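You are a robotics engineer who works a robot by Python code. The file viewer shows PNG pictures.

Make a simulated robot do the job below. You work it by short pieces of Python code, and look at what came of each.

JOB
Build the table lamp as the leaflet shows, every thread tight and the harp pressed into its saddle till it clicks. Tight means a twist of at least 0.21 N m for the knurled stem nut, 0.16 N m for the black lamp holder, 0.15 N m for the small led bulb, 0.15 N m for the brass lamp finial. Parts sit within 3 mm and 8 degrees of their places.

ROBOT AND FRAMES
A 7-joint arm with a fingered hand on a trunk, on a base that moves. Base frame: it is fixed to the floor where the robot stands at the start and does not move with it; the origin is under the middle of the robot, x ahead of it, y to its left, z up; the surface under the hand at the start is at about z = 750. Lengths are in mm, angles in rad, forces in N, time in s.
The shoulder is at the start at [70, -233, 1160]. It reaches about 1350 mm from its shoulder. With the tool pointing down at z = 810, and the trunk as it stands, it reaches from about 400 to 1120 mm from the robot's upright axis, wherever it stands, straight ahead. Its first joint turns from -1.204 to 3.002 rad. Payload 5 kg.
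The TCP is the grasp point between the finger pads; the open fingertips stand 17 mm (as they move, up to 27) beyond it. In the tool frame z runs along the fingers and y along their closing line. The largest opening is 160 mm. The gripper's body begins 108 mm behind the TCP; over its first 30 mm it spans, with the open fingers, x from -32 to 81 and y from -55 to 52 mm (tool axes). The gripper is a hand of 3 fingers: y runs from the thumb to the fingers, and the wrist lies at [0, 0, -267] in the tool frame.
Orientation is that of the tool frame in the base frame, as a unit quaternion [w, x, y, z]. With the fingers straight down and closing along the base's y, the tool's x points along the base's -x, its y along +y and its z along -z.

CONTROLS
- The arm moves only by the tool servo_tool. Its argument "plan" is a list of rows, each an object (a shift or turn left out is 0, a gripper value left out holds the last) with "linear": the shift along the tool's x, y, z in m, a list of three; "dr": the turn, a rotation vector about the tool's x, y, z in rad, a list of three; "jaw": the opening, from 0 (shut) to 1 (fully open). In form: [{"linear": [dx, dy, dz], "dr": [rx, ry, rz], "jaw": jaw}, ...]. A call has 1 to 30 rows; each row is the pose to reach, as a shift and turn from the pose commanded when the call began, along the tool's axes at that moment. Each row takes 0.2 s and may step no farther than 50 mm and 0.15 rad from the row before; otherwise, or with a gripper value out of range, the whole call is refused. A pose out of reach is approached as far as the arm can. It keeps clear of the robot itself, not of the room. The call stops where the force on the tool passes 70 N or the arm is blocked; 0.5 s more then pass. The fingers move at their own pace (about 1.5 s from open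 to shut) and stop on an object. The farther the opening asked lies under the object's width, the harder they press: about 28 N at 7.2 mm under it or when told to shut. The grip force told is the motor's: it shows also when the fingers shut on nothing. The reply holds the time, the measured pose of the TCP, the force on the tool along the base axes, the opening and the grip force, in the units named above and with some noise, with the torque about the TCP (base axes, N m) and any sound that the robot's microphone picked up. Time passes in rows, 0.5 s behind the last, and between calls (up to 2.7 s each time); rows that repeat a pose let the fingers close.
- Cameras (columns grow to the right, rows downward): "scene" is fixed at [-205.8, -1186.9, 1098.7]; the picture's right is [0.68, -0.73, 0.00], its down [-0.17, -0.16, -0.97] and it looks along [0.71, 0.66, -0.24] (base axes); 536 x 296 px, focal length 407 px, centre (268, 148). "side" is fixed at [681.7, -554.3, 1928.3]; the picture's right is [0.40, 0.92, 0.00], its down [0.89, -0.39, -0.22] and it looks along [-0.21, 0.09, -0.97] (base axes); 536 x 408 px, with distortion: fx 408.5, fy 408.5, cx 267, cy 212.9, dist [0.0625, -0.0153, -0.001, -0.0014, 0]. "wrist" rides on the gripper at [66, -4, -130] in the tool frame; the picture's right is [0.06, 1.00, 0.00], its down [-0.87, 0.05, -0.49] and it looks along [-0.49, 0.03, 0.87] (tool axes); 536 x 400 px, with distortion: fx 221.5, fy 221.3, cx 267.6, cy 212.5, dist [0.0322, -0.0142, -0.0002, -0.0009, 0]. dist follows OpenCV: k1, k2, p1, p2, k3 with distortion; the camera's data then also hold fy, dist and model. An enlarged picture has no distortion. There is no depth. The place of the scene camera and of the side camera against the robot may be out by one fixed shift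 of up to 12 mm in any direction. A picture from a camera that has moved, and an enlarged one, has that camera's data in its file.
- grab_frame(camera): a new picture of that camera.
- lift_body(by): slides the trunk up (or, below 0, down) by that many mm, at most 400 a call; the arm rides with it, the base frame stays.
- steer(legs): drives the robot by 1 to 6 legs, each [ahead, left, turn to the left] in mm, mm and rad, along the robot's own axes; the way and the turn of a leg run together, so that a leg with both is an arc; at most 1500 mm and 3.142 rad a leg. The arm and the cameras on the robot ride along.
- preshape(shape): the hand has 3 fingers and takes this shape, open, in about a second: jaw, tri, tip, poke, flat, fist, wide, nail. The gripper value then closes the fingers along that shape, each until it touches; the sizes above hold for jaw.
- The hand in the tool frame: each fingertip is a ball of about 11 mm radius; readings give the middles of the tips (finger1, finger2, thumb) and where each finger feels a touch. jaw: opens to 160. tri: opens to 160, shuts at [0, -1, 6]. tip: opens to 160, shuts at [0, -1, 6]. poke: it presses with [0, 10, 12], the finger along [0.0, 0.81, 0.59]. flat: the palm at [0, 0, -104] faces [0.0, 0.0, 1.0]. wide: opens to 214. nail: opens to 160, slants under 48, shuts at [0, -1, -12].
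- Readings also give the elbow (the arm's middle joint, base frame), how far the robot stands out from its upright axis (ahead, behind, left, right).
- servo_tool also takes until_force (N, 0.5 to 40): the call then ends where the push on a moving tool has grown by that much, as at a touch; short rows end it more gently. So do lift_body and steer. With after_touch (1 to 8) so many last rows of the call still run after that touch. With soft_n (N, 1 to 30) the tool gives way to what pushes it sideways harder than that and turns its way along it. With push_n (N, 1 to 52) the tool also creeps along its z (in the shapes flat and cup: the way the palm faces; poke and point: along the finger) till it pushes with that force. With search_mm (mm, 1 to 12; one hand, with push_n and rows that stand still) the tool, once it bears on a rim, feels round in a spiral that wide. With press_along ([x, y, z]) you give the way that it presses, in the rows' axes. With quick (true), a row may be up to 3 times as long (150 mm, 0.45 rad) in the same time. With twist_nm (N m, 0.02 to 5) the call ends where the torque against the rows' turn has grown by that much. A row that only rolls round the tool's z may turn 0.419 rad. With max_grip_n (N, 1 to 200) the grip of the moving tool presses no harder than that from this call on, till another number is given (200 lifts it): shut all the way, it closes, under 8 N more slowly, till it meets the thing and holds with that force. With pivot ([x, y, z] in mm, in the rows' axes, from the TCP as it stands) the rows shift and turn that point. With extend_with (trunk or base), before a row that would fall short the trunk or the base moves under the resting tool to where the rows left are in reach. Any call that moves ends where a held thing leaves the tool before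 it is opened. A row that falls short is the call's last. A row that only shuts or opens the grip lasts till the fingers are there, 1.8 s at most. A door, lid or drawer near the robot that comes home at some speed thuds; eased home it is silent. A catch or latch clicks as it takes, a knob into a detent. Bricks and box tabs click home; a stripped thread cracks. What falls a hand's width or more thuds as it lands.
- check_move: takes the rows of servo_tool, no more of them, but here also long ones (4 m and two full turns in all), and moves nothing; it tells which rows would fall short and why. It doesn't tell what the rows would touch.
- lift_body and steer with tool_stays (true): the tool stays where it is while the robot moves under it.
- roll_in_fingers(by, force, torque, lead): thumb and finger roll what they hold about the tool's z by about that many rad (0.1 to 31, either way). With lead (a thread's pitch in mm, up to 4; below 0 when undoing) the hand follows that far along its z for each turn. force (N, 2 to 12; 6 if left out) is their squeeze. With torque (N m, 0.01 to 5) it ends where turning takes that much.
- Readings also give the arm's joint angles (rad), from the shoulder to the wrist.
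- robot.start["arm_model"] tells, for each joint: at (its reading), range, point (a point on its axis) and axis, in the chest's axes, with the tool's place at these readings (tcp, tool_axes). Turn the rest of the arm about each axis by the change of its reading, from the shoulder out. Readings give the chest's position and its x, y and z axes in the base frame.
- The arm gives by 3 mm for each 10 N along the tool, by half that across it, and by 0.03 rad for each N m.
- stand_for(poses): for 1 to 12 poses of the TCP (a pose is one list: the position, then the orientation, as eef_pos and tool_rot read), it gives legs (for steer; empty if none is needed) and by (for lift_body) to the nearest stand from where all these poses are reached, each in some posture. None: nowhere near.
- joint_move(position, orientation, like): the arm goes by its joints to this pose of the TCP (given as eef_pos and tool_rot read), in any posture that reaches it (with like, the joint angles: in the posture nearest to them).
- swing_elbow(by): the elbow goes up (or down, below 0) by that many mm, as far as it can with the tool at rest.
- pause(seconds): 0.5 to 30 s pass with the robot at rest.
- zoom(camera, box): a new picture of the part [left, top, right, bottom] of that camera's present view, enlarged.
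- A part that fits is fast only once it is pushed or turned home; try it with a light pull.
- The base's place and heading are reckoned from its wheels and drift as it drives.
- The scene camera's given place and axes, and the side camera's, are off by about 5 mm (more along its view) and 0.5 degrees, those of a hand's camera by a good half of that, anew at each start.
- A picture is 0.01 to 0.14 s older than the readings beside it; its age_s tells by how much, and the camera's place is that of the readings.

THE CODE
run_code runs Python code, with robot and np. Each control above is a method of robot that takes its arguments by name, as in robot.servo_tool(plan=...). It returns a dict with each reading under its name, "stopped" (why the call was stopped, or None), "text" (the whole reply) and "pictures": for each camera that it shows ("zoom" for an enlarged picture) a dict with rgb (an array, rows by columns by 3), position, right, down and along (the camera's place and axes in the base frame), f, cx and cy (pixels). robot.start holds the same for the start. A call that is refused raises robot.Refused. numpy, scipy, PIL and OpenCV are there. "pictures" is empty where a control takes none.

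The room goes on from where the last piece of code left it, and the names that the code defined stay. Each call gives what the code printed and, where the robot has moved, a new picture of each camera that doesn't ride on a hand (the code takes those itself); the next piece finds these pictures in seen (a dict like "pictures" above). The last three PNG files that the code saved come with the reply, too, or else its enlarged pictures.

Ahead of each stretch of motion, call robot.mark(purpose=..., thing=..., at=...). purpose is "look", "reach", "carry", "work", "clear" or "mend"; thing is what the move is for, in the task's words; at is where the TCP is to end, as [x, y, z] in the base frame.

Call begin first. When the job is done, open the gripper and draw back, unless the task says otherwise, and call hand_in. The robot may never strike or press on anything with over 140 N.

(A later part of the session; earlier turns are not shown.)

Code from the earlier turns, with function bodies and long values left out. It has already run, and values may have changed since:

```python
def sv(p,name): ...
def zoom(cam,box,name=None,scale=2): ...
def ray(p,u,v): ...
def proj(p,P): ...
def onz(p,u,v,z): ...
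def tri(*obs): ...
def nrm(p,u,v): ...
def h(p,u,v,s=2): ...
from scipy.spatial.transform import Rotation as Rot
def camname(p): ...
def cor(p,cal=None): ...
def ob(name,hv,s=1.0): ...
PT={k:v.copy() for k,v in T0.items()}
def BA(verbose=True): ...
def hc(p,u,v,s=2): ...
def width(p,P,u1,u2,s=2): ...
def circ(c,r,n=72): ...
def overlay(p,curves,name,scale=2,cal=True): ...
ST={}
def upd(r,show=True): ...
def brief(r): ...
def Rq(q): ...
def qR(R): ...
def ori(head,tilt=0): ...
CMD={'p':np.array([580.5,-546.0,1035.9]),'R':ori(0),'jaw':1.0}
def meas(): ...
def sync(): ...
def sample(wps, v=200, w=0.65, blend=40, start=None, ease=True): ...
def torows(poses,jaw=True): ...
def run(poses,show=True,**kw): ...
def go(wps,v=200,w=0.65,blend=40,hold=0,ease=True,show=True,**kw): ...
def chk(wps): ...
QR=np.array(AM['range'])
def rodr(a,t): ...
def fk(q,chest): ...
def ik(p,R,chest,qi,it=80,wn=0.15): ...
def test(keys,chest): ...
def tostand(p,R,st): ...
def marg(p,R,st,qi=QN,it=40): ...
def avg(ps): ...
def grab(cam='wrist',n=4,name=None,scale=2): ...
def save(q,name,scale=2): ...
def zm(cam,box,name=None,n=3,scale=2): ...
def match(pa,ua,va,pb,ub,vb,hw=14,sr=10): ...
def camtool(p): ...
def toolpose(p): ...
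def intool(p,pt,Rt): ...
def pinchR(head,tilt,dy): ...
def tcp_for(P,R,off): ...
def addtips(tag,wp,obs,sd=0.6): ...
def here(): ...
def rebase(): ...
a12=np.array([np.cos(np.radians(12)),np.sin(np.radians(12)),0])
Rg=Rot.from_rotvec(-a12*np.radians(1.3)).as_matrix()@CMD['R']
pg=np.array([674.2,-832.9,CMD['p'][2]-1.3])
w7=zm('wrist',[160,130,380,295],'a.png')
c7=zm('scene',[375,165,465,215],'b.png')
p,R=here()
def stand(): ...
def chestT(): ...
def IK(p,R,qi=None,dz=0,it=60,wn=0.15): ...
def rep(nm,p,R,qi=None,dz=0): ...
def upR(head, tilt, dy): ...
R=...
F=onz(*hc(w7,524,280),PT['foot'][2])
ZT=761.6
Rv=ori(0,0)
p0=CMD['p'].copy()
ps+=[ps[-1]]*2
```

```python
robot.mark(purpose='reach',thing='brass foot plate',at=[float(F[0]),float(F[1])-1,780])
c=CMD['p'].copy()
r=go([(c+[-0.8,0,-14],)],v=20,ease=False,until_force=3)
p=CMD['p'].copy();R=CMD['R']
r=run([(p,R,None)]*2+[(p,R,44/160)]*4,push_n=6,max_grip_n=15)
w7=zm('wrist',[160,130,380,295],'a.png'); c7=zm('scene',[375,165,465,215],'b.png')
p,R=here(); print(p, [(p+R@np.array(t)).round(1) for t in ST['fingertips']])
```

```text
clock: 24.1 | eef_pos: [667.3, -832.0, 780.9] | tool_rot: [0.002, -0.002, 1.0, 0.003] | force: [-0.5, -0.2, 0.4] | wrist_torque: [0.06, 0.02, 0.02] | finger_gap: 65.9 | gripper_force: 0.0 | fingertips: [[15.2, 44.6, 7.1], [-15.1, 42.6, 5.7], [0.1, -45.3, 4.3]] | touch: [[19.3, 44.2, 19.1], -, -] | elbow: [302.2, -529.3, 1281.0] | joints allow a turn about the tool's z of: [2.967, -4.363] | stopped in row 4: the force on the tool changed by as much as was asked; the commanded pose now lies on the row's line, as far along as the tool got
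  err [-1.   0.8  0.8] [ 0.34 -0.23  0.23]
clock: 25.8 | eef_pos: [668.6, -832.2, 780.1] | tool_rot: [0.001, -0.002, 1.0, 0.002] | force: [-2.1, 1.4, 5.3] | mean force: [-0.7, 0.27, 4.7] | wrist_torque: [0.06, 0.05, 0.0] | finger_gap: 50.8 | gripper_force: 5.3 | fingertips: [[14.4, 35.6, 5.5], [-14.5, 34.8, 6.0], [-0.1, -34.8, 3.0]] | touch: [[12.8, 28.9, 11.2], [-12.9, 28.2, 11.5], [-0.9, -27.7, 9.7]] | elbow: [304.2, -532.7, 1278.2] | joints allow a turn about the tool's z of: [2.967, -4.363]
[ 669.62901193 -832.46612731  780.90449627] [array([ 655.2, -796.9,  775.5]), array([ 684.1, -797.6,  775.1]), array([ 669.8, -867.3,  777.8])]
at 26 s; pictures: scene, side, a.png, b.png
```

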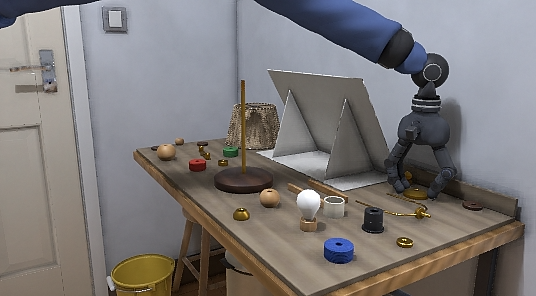

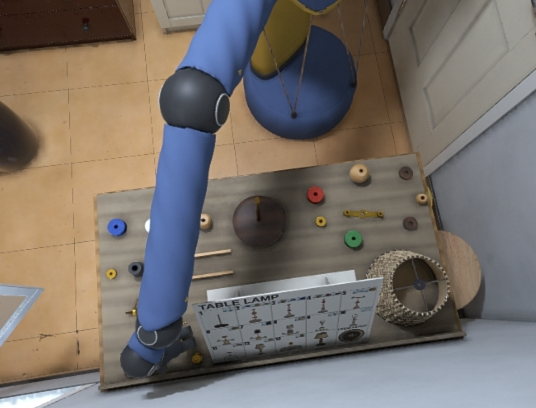

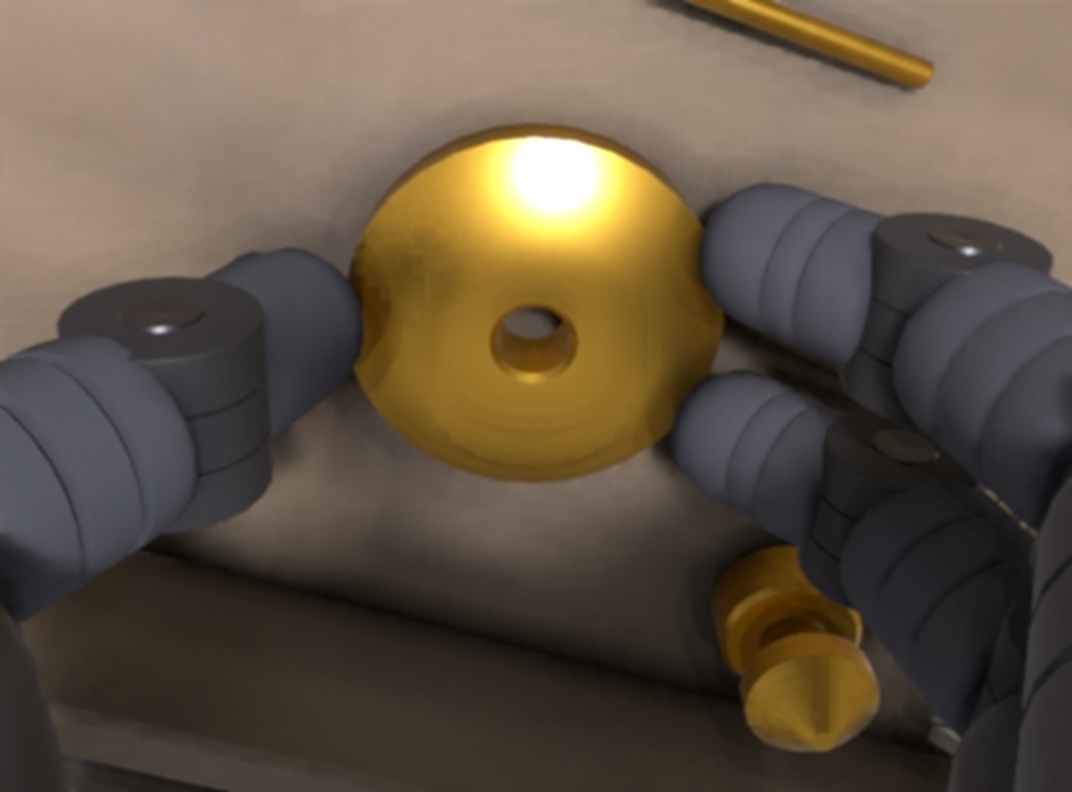

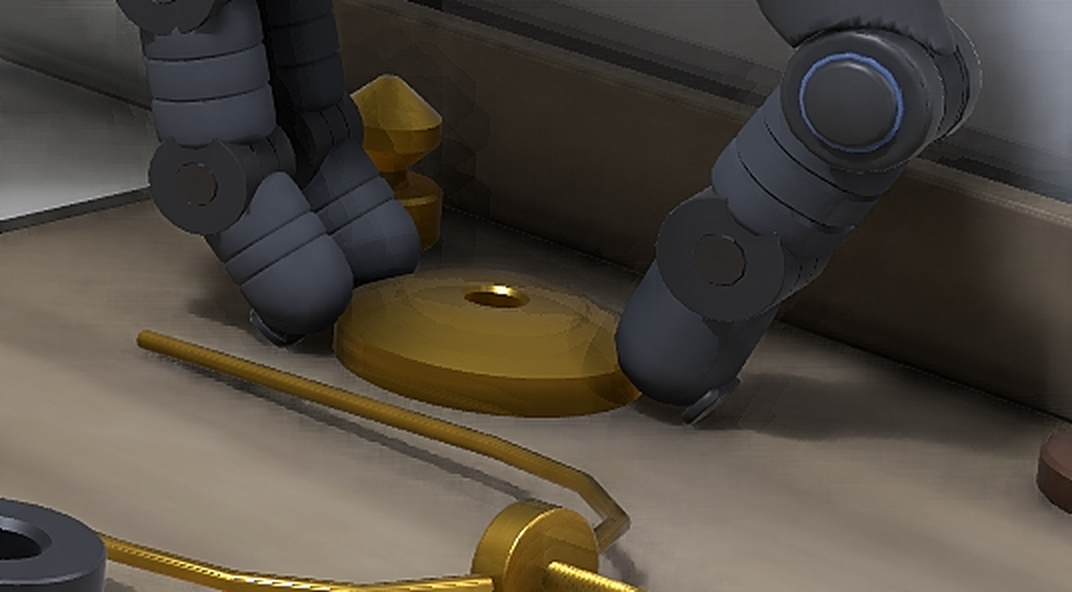

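```python
robot.mark(purpose='carry',thing='brass foot plate',at=[447,-484,1050])
p=CMD['p'].copy()
r=go([(p+[0,0,12],)],v=20,hold=2)
w7=zm('wrist',[160,130,380,295],'a.png'); c7=zm('scene',[375,165,465,215],'b.png')
```

```text
clock: 27.1 | eef_pos: [667.7, -833.7, 786.6] | tool_rot: [0.003, -0.001, 1.0, 0.003] | force: [-0.7, 0.2, -0.5] | wrist_torque: [0.02, -0.02, -0.01] | finger_gap: 43.3 | gripper_force: 0.2 | fingertips: [[14.6, 31.4, 6.7], [-14.5, 32.2, 6.7], [0.3, -33.6, 5.4]] | elbow: [299.3, -533.1, 1281.1] | joints allow a turn about the tool's z of: [2.967, -4.538] | stopped in row 5: the held thing left the tool; the commanded pose is now the measured one
  err [-0.9 -1.5 -5.5] [ 0.12 -0.23 -0.11]
at 27 s; pictures: scene, side, a.png, b.png
```

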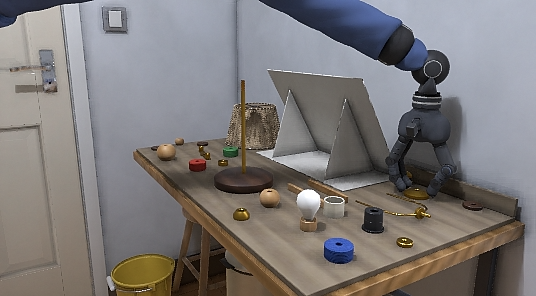

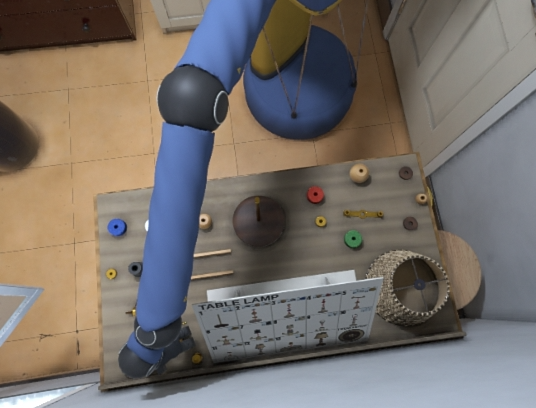

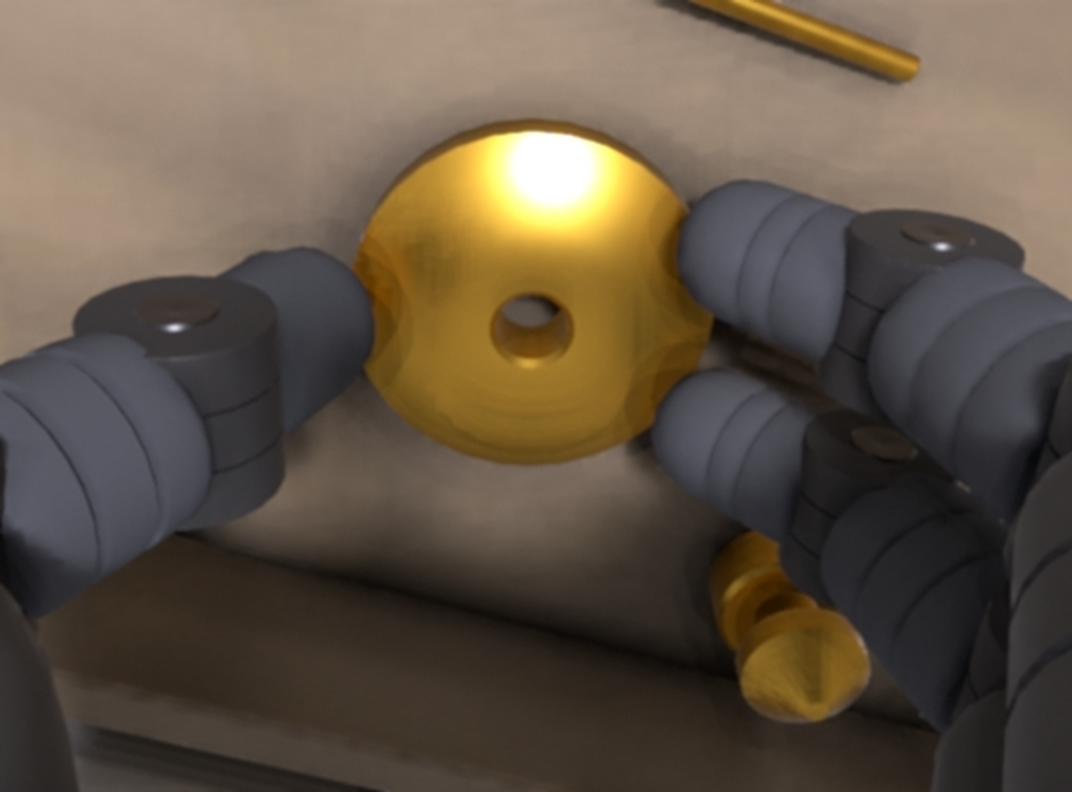

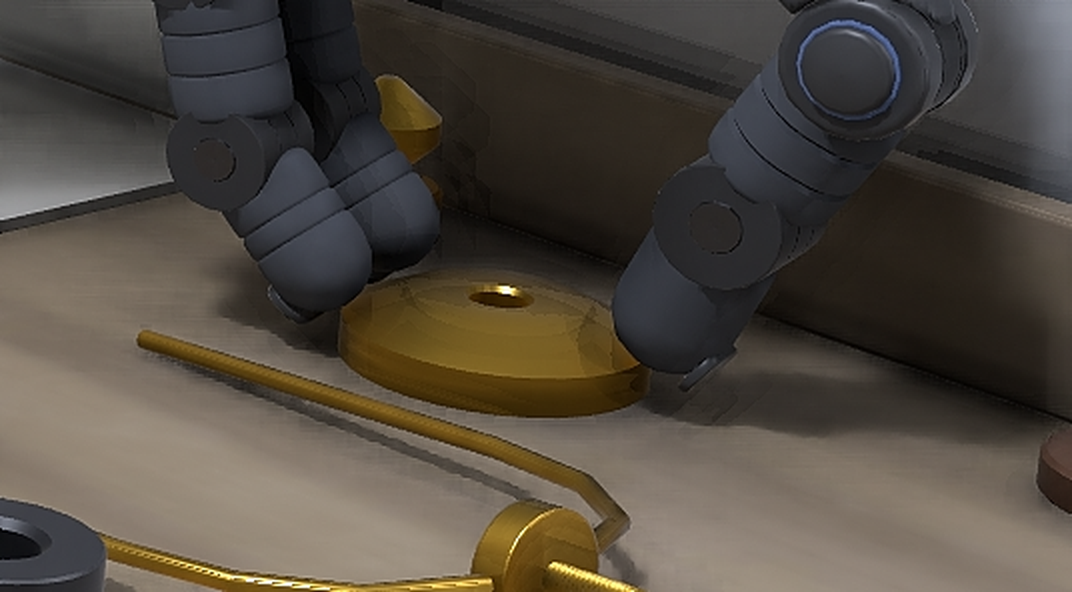

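```python
robot.mark(purpose='mend',thing='brass foot plate',at=[float(F[0]),float(F[1]),815])
CMD['jaw']=44/160
r=go([([F[0],F[1]-2,815],ori(0,0),60)],v=60)
r=upd(robot.preshape(shape='nail')); CMD['jaw']=1.0
p=CMD['p'].copy();R=CMD['R']
r=run([(p,R,56/160)]*2,max_grip_n=15); c8=zm('scene',[372,145,462,195],'a.png'); ft56=ST['fingertips']
r=run([(p,R,47/160)]*2); c9=zm('scene',[372,145,462,195],'b.png'); ft47=ST['fingertips']
w8=zm('wrist',[160,130,380,295],'c.png')
```

```text
clock: 28.3 | eef_pos: [669.7, -833.5, 817.1] | tool_rot: [-0.001, -0.003, 1.0, 0.0] | force: [0.2, -0.1, -0.3] | wrist_torque: [-0.02, -0.03, 0.0] | finger_gap: 59.4 | gripper_force: 0.1 | fingertips: [[14.7, 39.3, 7.1], [-14.9, 40.6, 6.5], [0.0, -40.3, 5.5]] | elbow: [300.3, -531.2, 1300.0] | joints allow a turn about the tool's z of: [2.967, -4.538]
  err [0.6 0.3 2.1] [-0.    0.11  0.34]
clock: 29.2 | eef_pos: [669.8, -833.3, 817.1] | tool_rot: [-0.001, -0.003, 1.0, -0.001] | force: [-0.7, -0.2, 0.5] | wrist_torque: [0.02, 0.0, -0.03] | finger_gap: 159.6 | gripper_force: 0.0 | fingertips: [[15.3, 87.7, 8.0], [-14.4, 87.7, 7.4], [0.1, -89.0, 5.5]] | elbow: [302.2, -527.2, 1298.7]
clock: 31.9 | eef_pos: [669.8, -833.3, 817.0] | tool_rot: [-0.001, -0.003, 1.0, -0.001] | force: [-1.0, 1.3, 0.1] | mean force: [-0.05, -0.03, -0.04] | wrist_torque: [0.02, 0.03, 0.01] | finger_gap: 55.7 | gripper_force: 0.1 | fingertips: [[14.8, 39.0, -6.3], [-14.8, 39.1, -5.8], [-0.2, -40.3, -6.4]] | elbow: [302.2, -527.2, 1298.7] | joints allow a turn about the tool's z of: [2.967, -4.538]
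clock: 33.3 | eef_pos: [669.8, -833.4, 817.0] | tool_rot: [-0.001, -0.003, 1.0, -0.001] | force: [0.8, 1.3, 0.6] | mean force: [-0.04, -0.19, -0.16] | wrist_torque: [0.01, -0.04, 0.04] | finger_gap: 48.0 | gripper_force: 0.1 | fingertips: [[15.6, 34.2, -12.1], [-14.6, 34.5, -11.0], [-0.7, -35.8, -12.9]] | elbow: [302.2, -527.2, 1298.7] | joints allow a turn about the tool's z of: [2.967, -4.538]
at 33 s; pictures: scene, side, a.png, b.png, c.png
```

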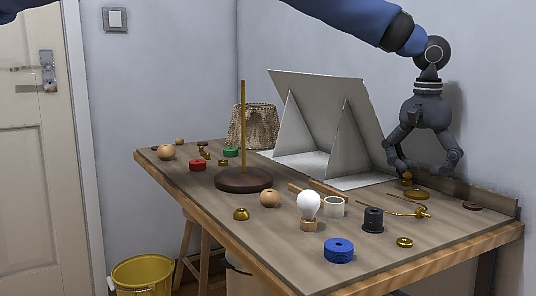

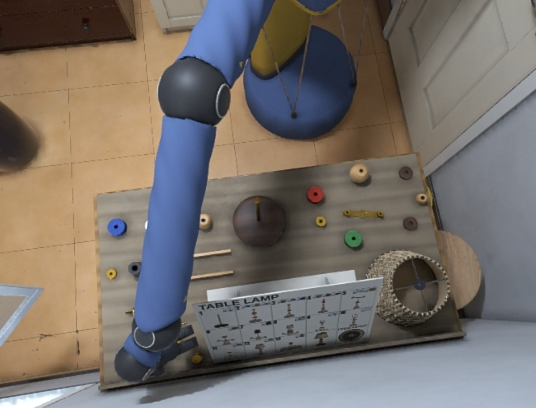

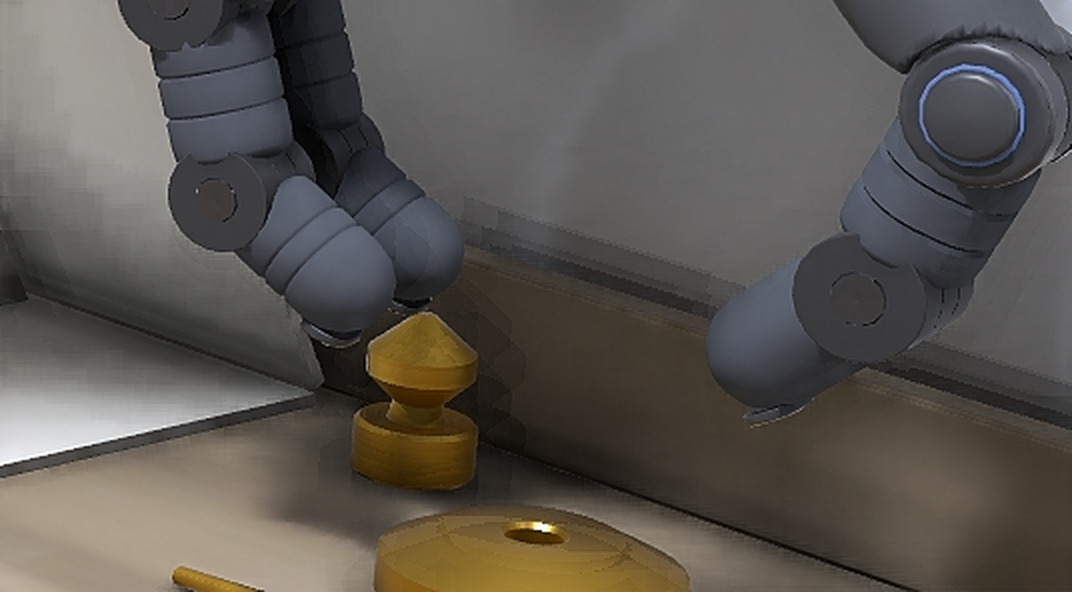

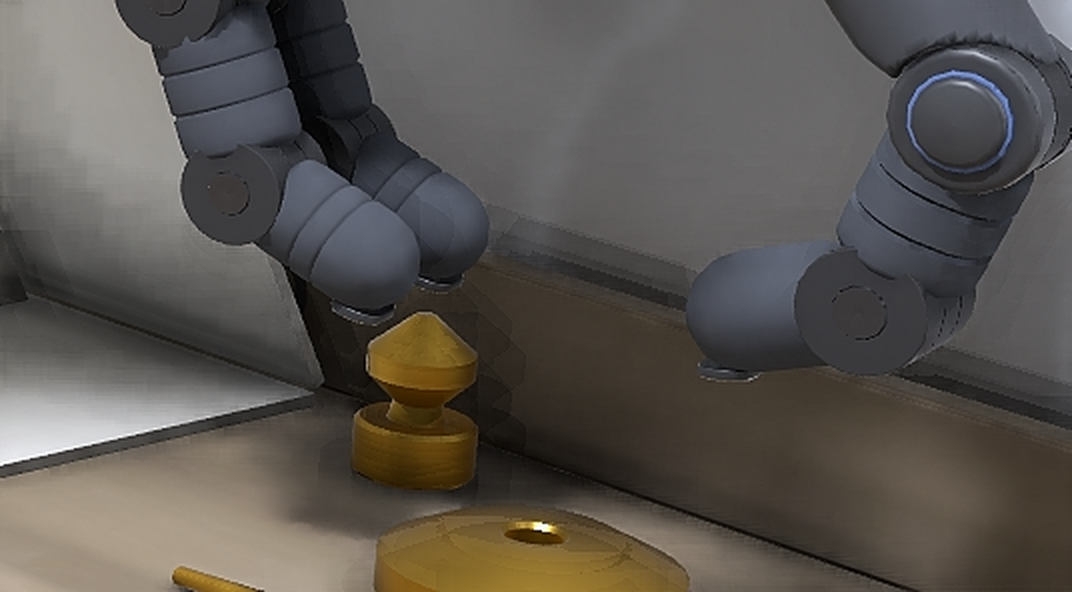

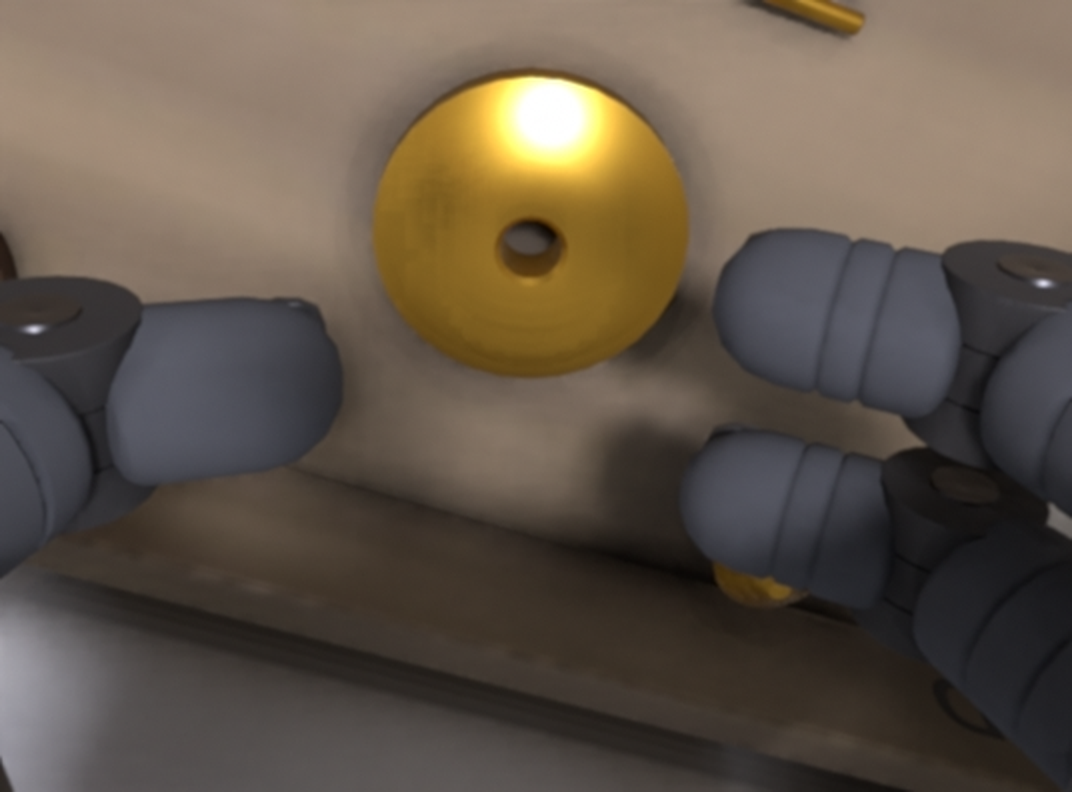

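```python
F=onz(*hc(w8,531,251),PT['foot'][2]); print(F)
robot.mark(purpose='reach',thing='brass foot plate',at=[float(F[0]),float(F[1])-1.3,ZT+3])
e=here()[0]-CMD['p']; print(e)
tg=np.array([F[0],F[1]-1.3,0])-np.r_[e[:2],0]*0.7
r=go([(tg+[0,0,ZT+7+12],ori(0,0),54)],v=60,hold=1)
w6=zm('wrist',[160,130,380,295],'a.png')
p,R=here(); print(p,R.T@(onz(*hc(w6,531,300),PT['foot'][2])-p),R.T@(F-p))
```

```text
[ 669.75382147 -830.90299889  776.47935741]
[0.76849748 1.06732234 2.02213208]
clock: 34.6 | eef_pos: [668.5, -833.0, 781.3] | tool_rot: [-0.001, -0.002, 1.0, -0.001] | force: [-0.1, 0.4, 0.4] | wrist_torque: [-0.01, 0.04, 0.01] | finger_gap: 53.9 | gripper_force: 0.1 | fingertips: [[14.9, 37.5, -6.3], [-14.6, 37.7, -7.0], [0.4, -39.1, -8.6]] | elbow: [306.1, -530.5, 1279.0] | joints allow a turn about the tool's z of: [2.967, -4.363]
  err [-0.7 -0.   0.7] [-0.11  0.11  0.23]
[ 669.16766656 -832.67840983  781.24174551] [6.21241538 0.90259921 4.78040164] [-0.60435234  1.77492234  4.76029526]
at 35 s; pictures: scene, side, a.png
```

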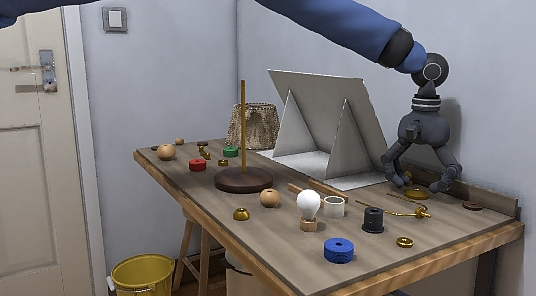

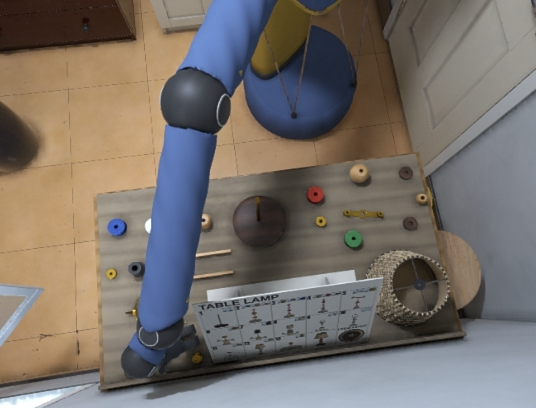

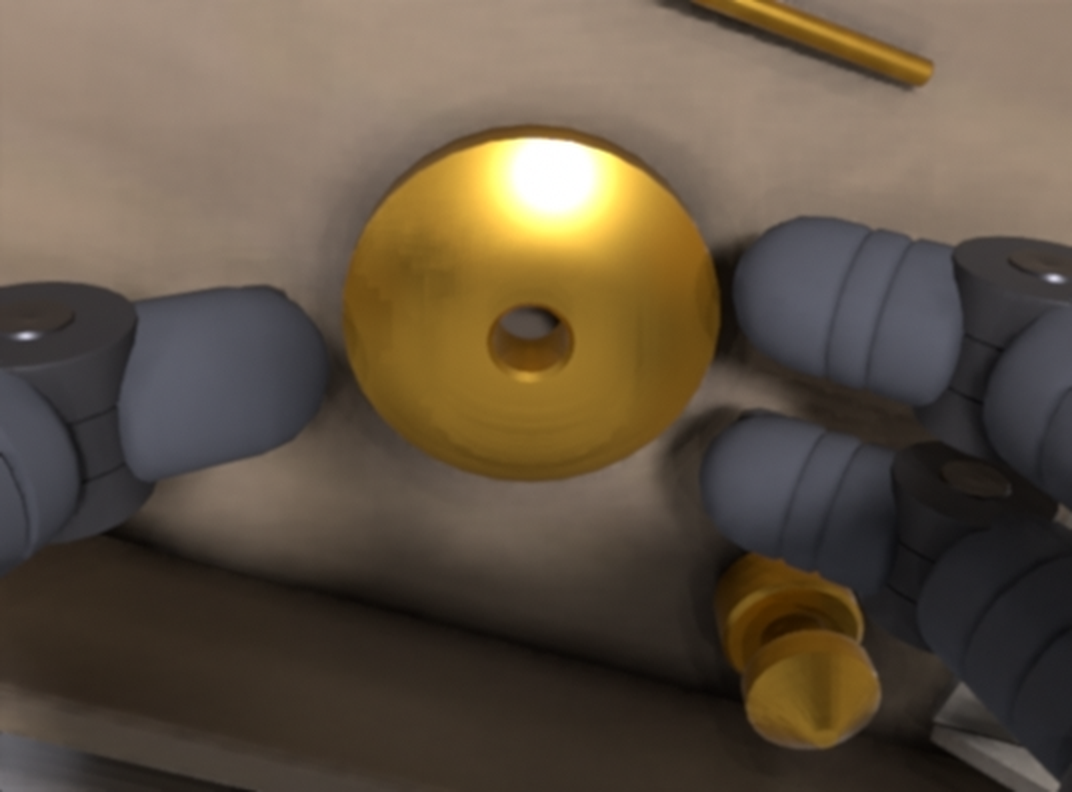

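```python
c=CMD['p'].copy(); Rr=Rot.from_euler('x',1.0,degrees=True).as_matrix()@ori(0,0)
r=go([(c+[0.4,0,-6],Rr),(c+[0.4,0,-17],Rr)],v=20,w=0.1,ease=False,until_force=4)
p=CMD['p'].copy();R=CMD['R']
r=run([(p+[0,0,-2],R,50/160),(p+[0,0,-4.5],R,46/160),(p+[0,0,-6],R,42/160),(p+[0,0,-6],R,36/160),(p+[0,0,-6],R,36/160),(p+[0,0,-6],R,36/160)],max_grip_n=15)
w7=zm('wrist',[160,130,380,295],'a.png'); c7=zm('scene',[375,165,465,215],'b.png')
p,R=here(); print(p, [(p+R@np.array(t)).round(1) for t in ST['fingertips']])
```

```text
clock: 36.4 | eef_pos: [668.8, -833.1, 766.8] | tool_rot: [-0.001, -0.001, 1.0, 0.007] | force: [0.5, -0.3, 0.1] | wrist_torque: [-0.05, 0.01, 0.02] | finger_gap: 54.1 | gripper_force: 0.0 | fingertips: [[14.9, 37.5, -6.3], [-15.0, 37.7, -7.4], [0.4, -39.1, -8.6]] | touch: [-, -, [-3.3, -34.2, 5.4]] | elbow: [305.5, -533.5, 1267.0] | joints allow a turn about the tool's z of: [2.793, -4.363] | stopped in row 5: the force on the tool changed by as much as was asked; the commanded pose now lies on the row's line, as far along as the tool got
  err [-0.8 -0.1  3.2] [-0.2   0.11  0.12]
clock: 37.7 | eef_pos: [669.4, -832.9, 764.7] | tool_rot: [-0.001, -0.001, 1.0, 0.008] | force: [-1.3, 1.1, 6.9] | mean force: [-1.75, 0.59, 7.29] | wrist_torque: [0.03, -0.01, 0.01] | finger_gap: 51.4 | gripper_force: 5.2 | fingertips: [[15.0, 34.8, -9.2], [-14.9, 34.4, -9.5], [0.5, -36.4, -10.7]] | touch: [[12.2, 27.6, -3.4], [-14.5, 27.6, -3.5], [-1.0, -28.1, -2.4]] | elbow: [304.1, -535.7, 1258.8] | joints allow a turn about the tool's z of: [2.793, -4.363]
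[ 670.41104502 -832.18591982  764.60407402] [array([ 655.4, -797.6,  774.4]), array([ 685.3, -797.9,  774.7]), array([ 670. , -868.8,  774.7])]
at 38 s; pictures: scene, side, a.png, b.png
```

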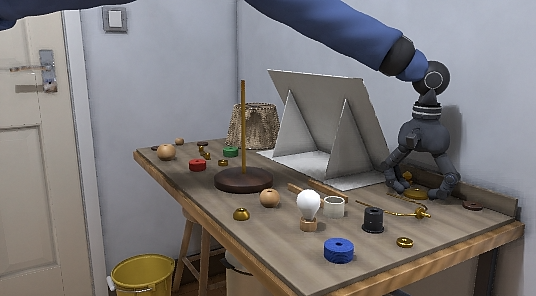

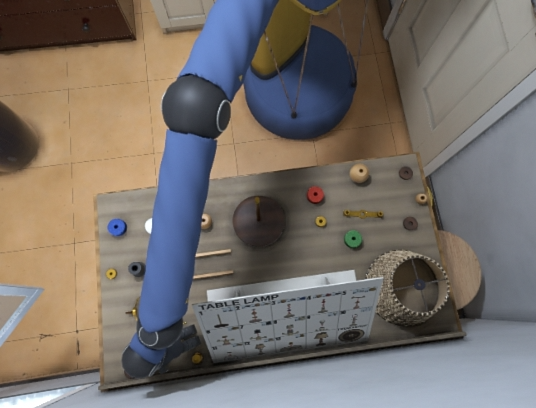

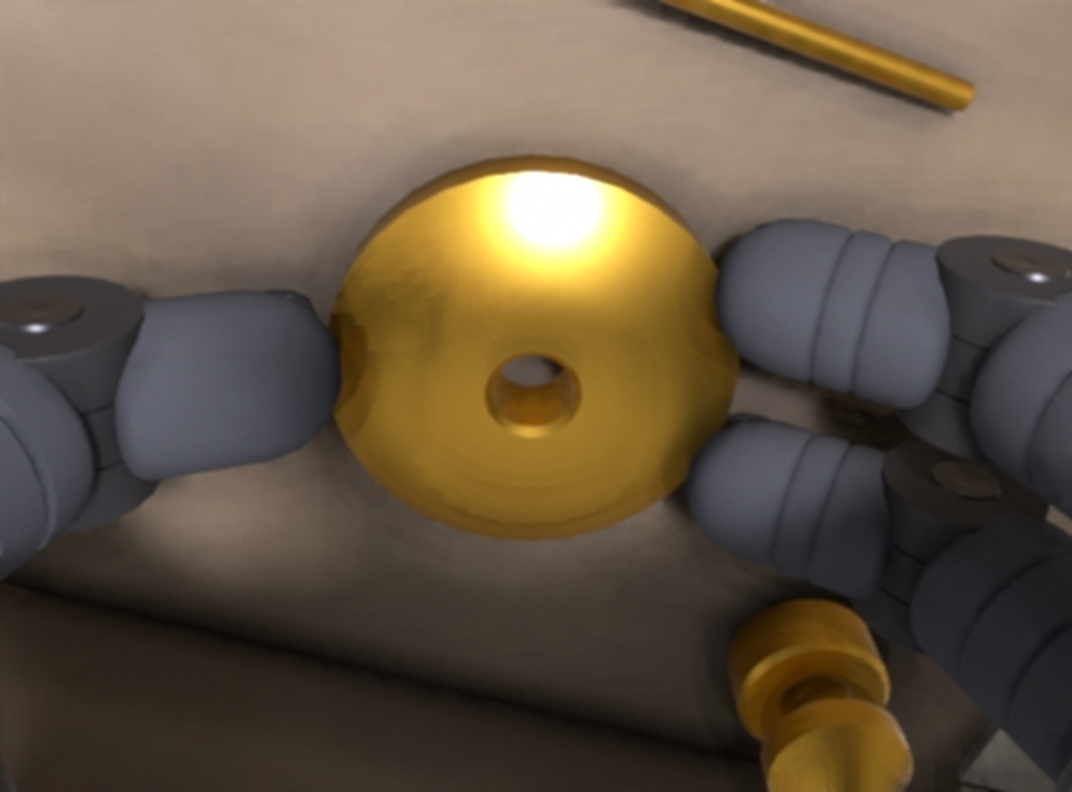

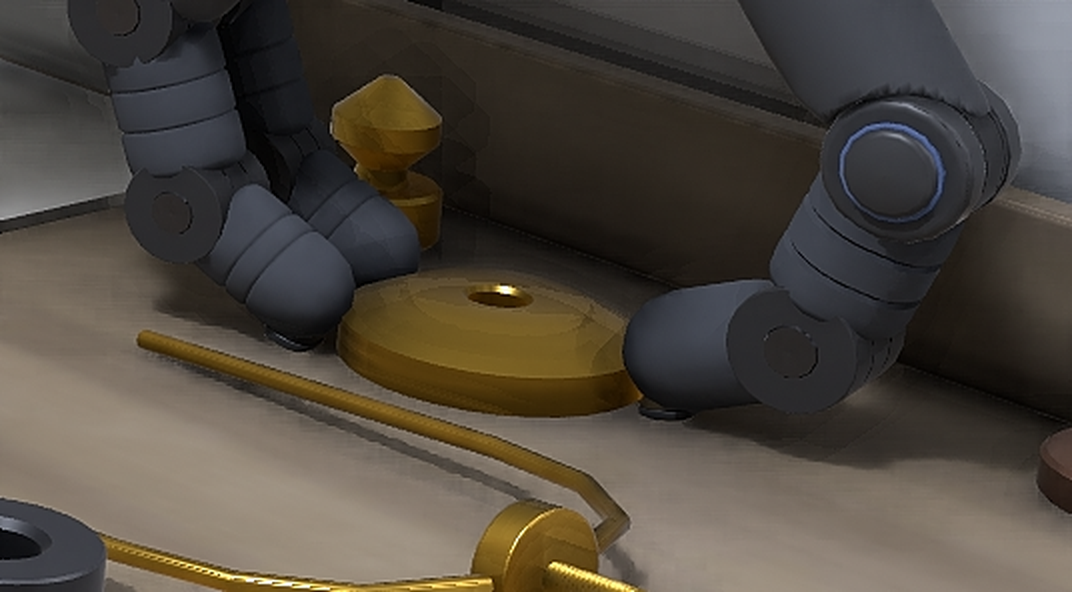

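```python
p=CMD['p'].copy();R=CMD['R']
r=run([(p,R,0.0)]*3,max_grip_n=22)
c7=zm('scene',[375,165,465,215],'b.png')
p,R=here(); print(p, [(p+R@np.array(t)).round(1) for t in ST['fingertips']])
```

```text
clock: 38.5 | eef_pos: [669.4, -833.0, 764.7] | tool_rot: [-0.001, -0.001, 1.0, 0.008] | force: [-1.3, 0.4, 7.3] | mean force: [-1.83, 0.52, 7.42] | wrist_torque: [0.04, 0.0, 0.02] | finger_gap: 51.4 | gripper_force: 4.5 | fingertips: [[15.0, 34.8, -9.2], [-14.9, 34.4, -9.5], [0.5, -36.4, -10.7]] | touch: [[11.4, 27.8, -3.4], [-14.6, 29.5, -3.2], [-1.3, -28.3, -3.3]] | elbow: [304.1, -535.7, 1258.8] | joints allow a turn about the tool's z of: [2.793, -4.363]
[ 670.41122025 -832.2942714   764.60373846] [array([ 655.4, -797.7,  774.4]), array([ 685.3, -798. ,  774.7]), array([ 670. , -868.9,  774.7])]
at 39 s; pictures: scene, side, b.png
```

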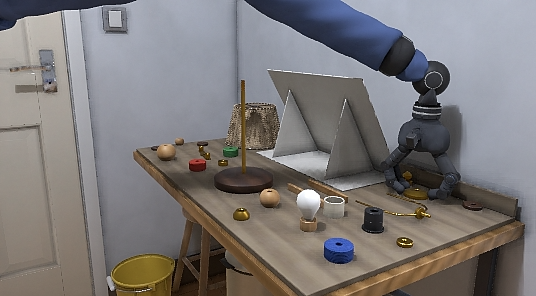

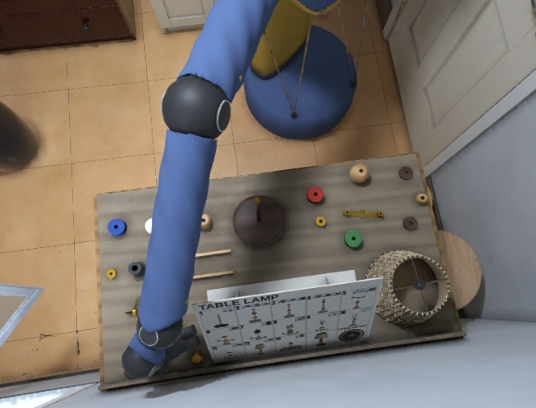

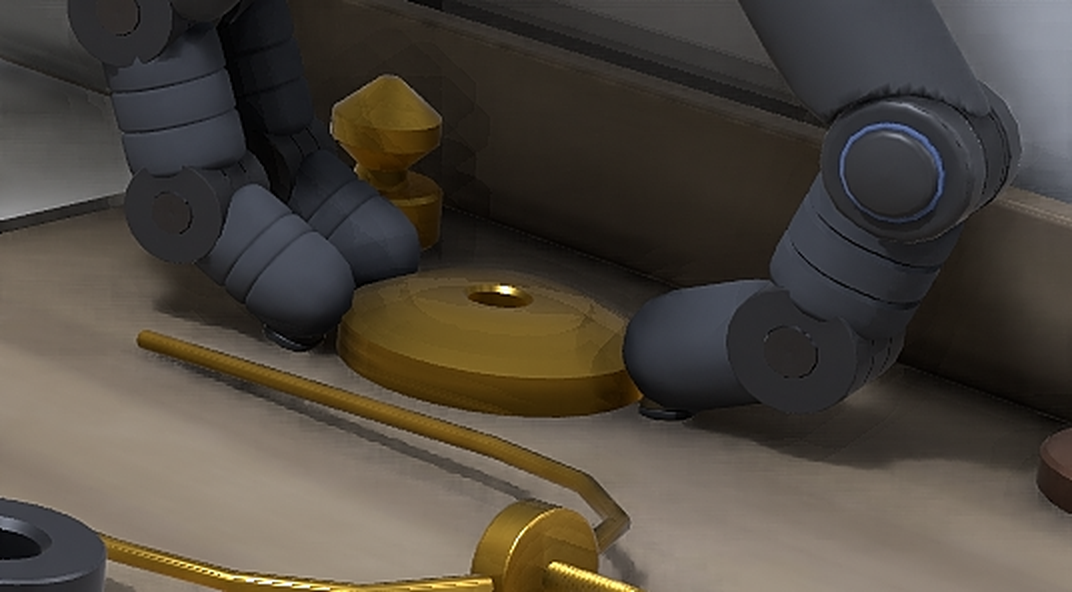

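```python
robot.mark(purpose='carry',thing='brass foot plate',at=[447,-484,1040])
p=CMD['p'].copy()
r=go([(p+[0,0,16],)],v=25,hold=3)
w7=zm('wrist',[160,130,380,295],'a.png'); c7=zm('scene',[375,165,465,215],'b.png')
```

```text
clock: 40.0 | eef_pos: [669.2, -833.4, 777.4] | tool_rot: [-0.001, -0.001, 1.0, 0.008] | force: [-1.0, -0.1, -0.1] | wrist_torque: [-0.01, -0.01, 0.02] | finger_gap: 37.7 | gripper_force: 0.1 | fingertips: [[15.1, 28.9, -11.9], [-15.6, 30.2, -11.3], [-0.3, -26.6, -12.8]] | elbow: [304.7, -531.9, 1269.9] | joints allow a turn about the tool's z of: [2.793, -4.363] | stopped in row 6: the held thing left the tool; the commanded pose is now the measured one
  err [ 0.4 -0.3  0.6] [ 0.11  0.   -0.  ]
at 42 s; pictures: scene, side, a.png, b.png
```

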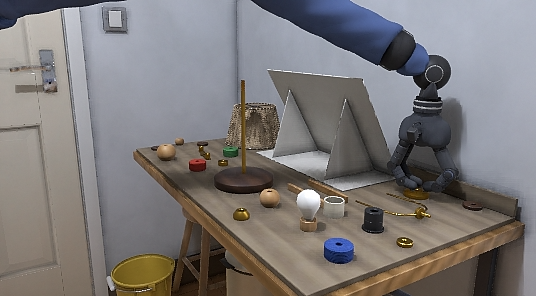

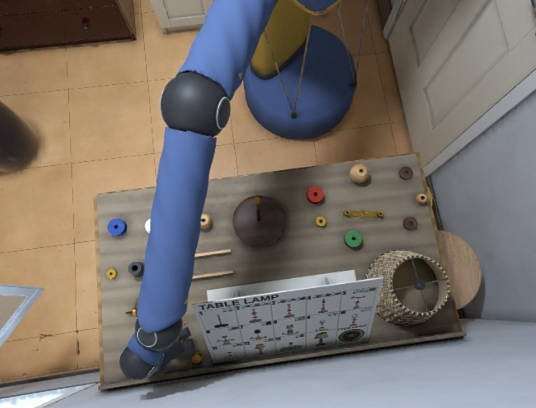

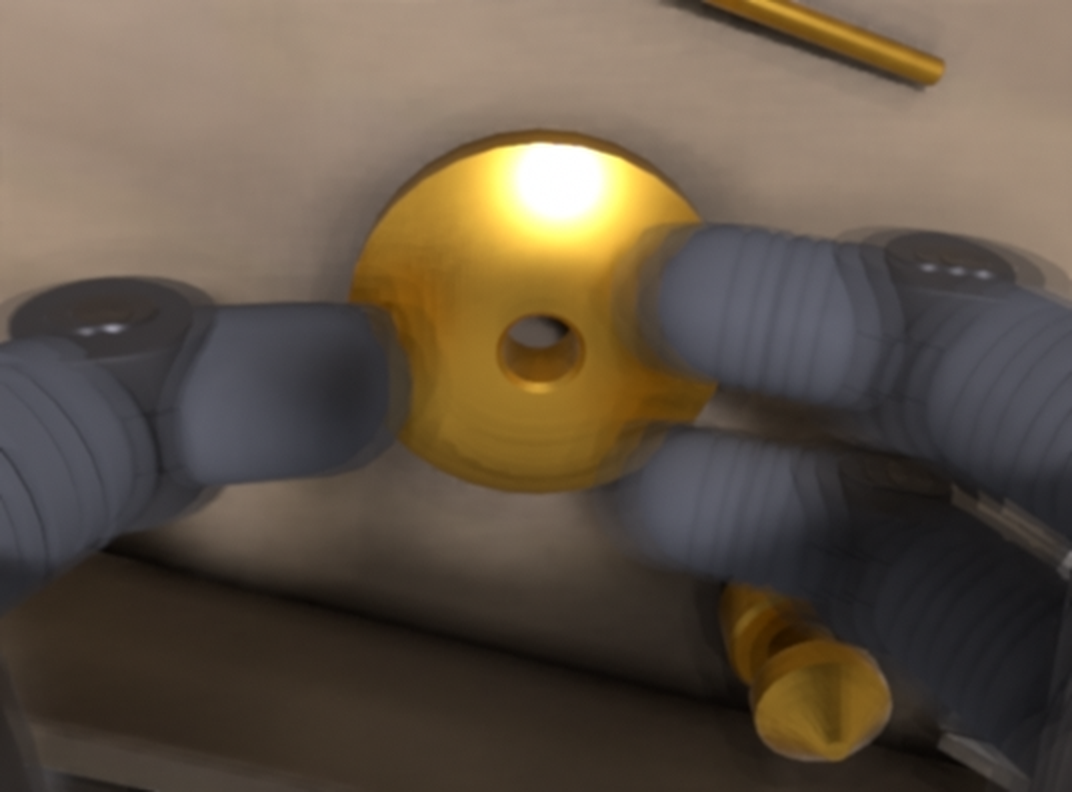

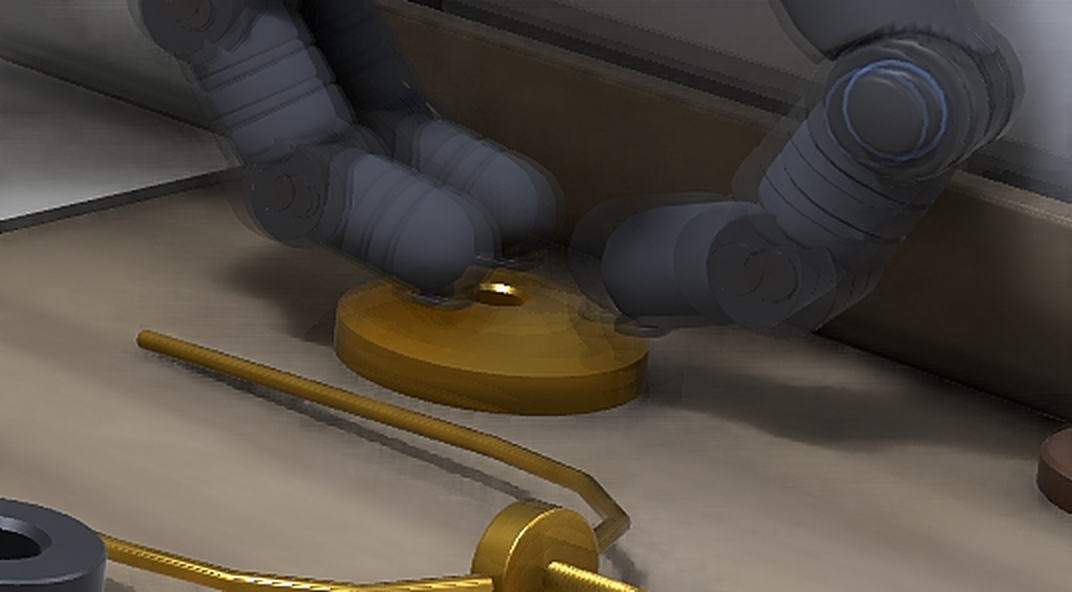

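```python
def manifold(p,R,dz=0,n=60,seed=0):
    c,Rc=chestT(); c=c+[0,0,dz]; pp=Rc.T@(np.array(p,float)-c); RR=Rc.T@R
    rng=np.random.default_rng(seed); sols=[]
    for i in range(n):
        qi=QR[:,0]+rng.random(7)*(QR[:,1]-QR[:,0]); qi[1]=1.2+rng.random()*1.3; qi[3]=0.8+rng.random()*1.5
        q,e,pts=ik(pp,RR,np.zeros(3),qi,it=35,wn=0.0)
        if e<2: sols.append((q,pts@Rc.T+c))
    return sols
def showman(nm,p,R,dz=0,n=80):
    s=manifold(p,R,dz,n); s.sort(key=lambda a:a[1][3][2]); print(nm,len(s)); last=-1e9;ls=0
    for q,pts in s:
        m=np.minimum(q-QR[:,0],QR[:,1]-q)
        if abs(pts[3][2]-last)>60 or np.sign(q[6])!=ls:
            print('    ',f'm {m.min():.2f}(j{m.argmin()+1})',q.round(2),'elb',pts[3].round(0),'j5',pts[4].round(0)); last=pts[3][2]; ls=np.sign(q[6])
for hd in(-15,5):
    showman(f'plate {hd}',[669,-832,772],upR(hd,70,75))
for hd in(20,50):
    showman(f'top {hd}',[447,-484,1040],upR(hd,70,75))
    showman(f'low {hd}',[447,-484,803],upR(hd,70,75))
```

```text
plate -15 42
     m 0.57(j5) [ 0.29  0.52  1.44  1.39 -0.89 -0.76  1.52] elb [ 154. -390.  709.] j5 [ 341. -754.  826.]
     m 0.58(j5) [ 0.71  0.48  1.75  1.4  -0.88 -1.09  0.98] elb [ 302. -299.  787.] j5 [ 370. -719.  806.]
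     m 0.31(j2) [ 2.51  2.26 -2.23  1.45 -0.33 -0.26  2.44] elb [ -75. -648.  874.] j5 [ 335. -765.  883.]
     m 0.27(j3) [ 2.19  2.11 -2.29  1.46 -0.1  -0.21  2.72] elb [ -73. -697.  983.] j5 [ 337. -763.  890.]
     m 0.00(j1) [-1.15  1.12  0.85  1.46  0.03 -0.21  2.87] elb [ -57. -712. 1045.] j5 [ 338. -763.  893.]
     m 0.58(j3) [ 1.48  0.67  1.99  1.41  0.75 -1.2  -1.29] elb [ 435. -329. 1101.] j5 [ 433. -726.  948.]
     m 0.49(j3) [ 1.65  0.77  2.07  1.39  0.9  -1.07 -1.63] elb [ 418. -383. 1167.] j5 [ 416. -752.  956.]
     m 0.15(j7) [ 0.54  1.8  -1.57  1.44  0.49 -0.33 -2.86] elb [  88. -687. 1236.] j5 [ 344. -773.  907.]
plate 5 40
     m 0.21(j5) [ 0.15  0.74  1.45  1.09 -1.26 -0.51  1.62] elb [ 127. -506.  773.] j5 [ 328. -873.  849.]
     m 0.19(j1) [ 2.78  2.28 -2.04  1.19 -0.86  0.    2.04] elb [ -10. -614.  834.] j5 [ 331. -861.  896.]
     m 0.37(j2) [ 2.54  2.2  -2.15  1.23 -0.62  0.15  2.25] elb [ -45. -656.  894.] j5 [ 334. -850.  904.]
     m 0.32(j3) [ 2.24  2.09 -2.25  1.26 -0.29  0.26  2.54] elb [ -58. -695.  982.] j5 [ 335. -839.  903.]
     m 0.09(j5) [ 1.18  0.83  1.85  1.05  1.38 -1.45 -1.69] elb [ 375. -428. 1012.] j5 [ 440. -845.  955.]
     m 0.25(j7) [ 1.99  2.   -2.28  1.27 -0.03  0.29  2.75] elb [ -45. -711. 1049.] j5 [ 334. -835.  899.]
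     m 0.00(j7) [ 1.66  1.89 -2.25  1.27  0.26  0.27  3.  ] elb [  -8. -716. 1120.] j5 [ 332. -837.  893.]
     m 0.10(j5) [ 1.69  1.07  2.2   1.05  1.36 -0.76 -2.19] elb [ 332. -524. 1163.] j5 [ 378. -885.  942.]
     m 0.34(j3) [ 2.34  1.29  2.23  1.13  1.1  -0.25 -2.52] elb [ 225. -617. 1227.] j5 [ 341. -877.  911.]
top 20 15
     m 0.00(j5) [-0.4   0.72  1.52  2.26 -1.47 -0.1   2.81] elb [ -74. -588.  790.] j5 [ 131. -609. 1162.]
     m 0.14(j7) [ 2.17  2.41 -1.59  2.28 -0.93 -0.01  2.86] elb [-225. -663.  934.] j5 [ 129. -601. 1163.]
     m 0.09(j7) [ 1.8   2.4  -1.57  2.29 -0.58  0.02  2.91] elb [-277. -688. 1068.] j5 [ 128. -598. 1163.]
     m 0.07(j7) [ 1.63  2.41 -1.56  2.29 -0.42  0.03  2.93] elb [-287. -692. 1134.] j5 [ 127. -597. 1163.]
     m 0.04(j7) [ 1.44  2.41 -1.54  2.29 -0.24  0.04  2.96] elb [-286. -691. 1208.] j5 [ 127. -596. 1163.]
low 20 22
     m 0.00(j5) [-0.22  0.31  1.39  2.11 -1.47 -0.23  2.24] elb [-112. -393.  644.] j5 [ 132. -616.  912.]
     m 0.38(j4) [-0.59  0.41  1.2   2.13 -1.02 -0.11  2.31] elb [-237. -503.  731.] j5 [ 130. -608.  920.]
     m 0.00(j2) [ 2.15  2.56 -2.1   2.15 -0.52 -0.02  2.43] elb [-296. -619.  893.] j5 [ 129. -602.  925.]
     m 0.09(j2) [ 1.97  2.47 -2.14  2.16 -0.3  -0.    2.48] elb [-291. -658.  974.] j5 [ 128. -600.  926.]
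     m 0.23(j2) [ 1.7   2.34 -2.17  2.16  0.01  0.01  2.57] elb [-253. -699. 1089.] j5 [ 128. -599.  927.]
     m 0.32(j7) [ 1.25  2.16 -2.11  2.16  0.43 -0.01  2.68] elb [-150. -718. 1226.] j5 [ 129. -601.  926.]
     m 0.24(j7) [ 0.79  2.04 -1.93  2.15  0.76 -0.06  2.76] elb [ -38. -701. 1305.] j5 [ 130. -605.  925.]
top 50 17
     m 0.00(j5) [-0.57  0.87  1.49  1.93 -1.47  0.43  2.4 ] elb [ -76. -647.  873.] j5 [ 213. -711. 1179.]
     m 0.29(j2) [ 2.02  2.27 -1.58  1.98 -0.95  0.6   2.51] elb [-185. -699. 1011.] j5 [ 207. -695. 1179.]
     m 0.29(j2) [ 1.77  2.28 -1.55  1.99 -0.7   0.65  2.59] elb [-212. -709. 1089.] j5 [ 204. -690. 1175.]
     m 0.28(j2) [ 1.51  2.29 -1.53  2.01 -0.41  0.69  2.68] elb [-224. -710. 1177.] j5 [ 201. -687. 1171.]
     m 0.22(j7) [ 1.26  2.3  -1.51  2.01 -0.12  0.71  2.78] elb [-215. -702. 1264.] j5 [ 199. -686. 1165.]
     m 0.07(j7) [ 0.89  2.32 -1.5   2.01  0.31  0.7   2.93] elb [-166. -675. 1379.] j5 [ 196. -689. 1156.]
low 50 29
     m 0.00(j5) [-0.48  0.62  1.24  1.79 -1.47  0.29  2.  ] elb [-125. -563.  763.] j5 [ 224. -725.  946.]
     m 0.11(j2) [ 2.43  2.45 -1.98  1.83 -1.18  0.42  2.06] elb [-176. -617.  835.] j5 [ 222. -714.  952.]
     m 0.18(j2) [ 2.2   2.38 -2.03  1.85 -0.9   0.52  2.15] elb [-203. -660.  917.] j5 [ 219. -705.  954.]
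     m 0.27(j2) [ 1.94  2.3  -2.06  1.88 -0.57  0.6   2.27] elb [-207. -695. 1012.] j5 [ 214. -697.  952.]
     m 0.34(j2) [ 1.71  2.23 -2.06  1.89 -0.27  0.63  2.39] elb [-189. -714. 1095.] j5 [ 210. -693.  948.]
     m 0.44(j2) [ 1.38  2.13 -2.03  1.89  0.11  0.64  2.55] elb [-137. -722. 1191.] j5 [ 205. -691.  941.]
     m 0.33(j7) [ 1.06  2.05 -1.95  1.88  0.43  0.62  2.67] elb [ -75. -715. 1257.] j5 [ 202. -694.  934.]
     m 0.00(j7) [-0.54  2.01 -1.21  1.79  1.46  0.29  3.  ] elb [ 225. -589. 1327.] j5 [ 210. -724.  923.]
at 42 s; pictures: none, as the robot has not moved
```

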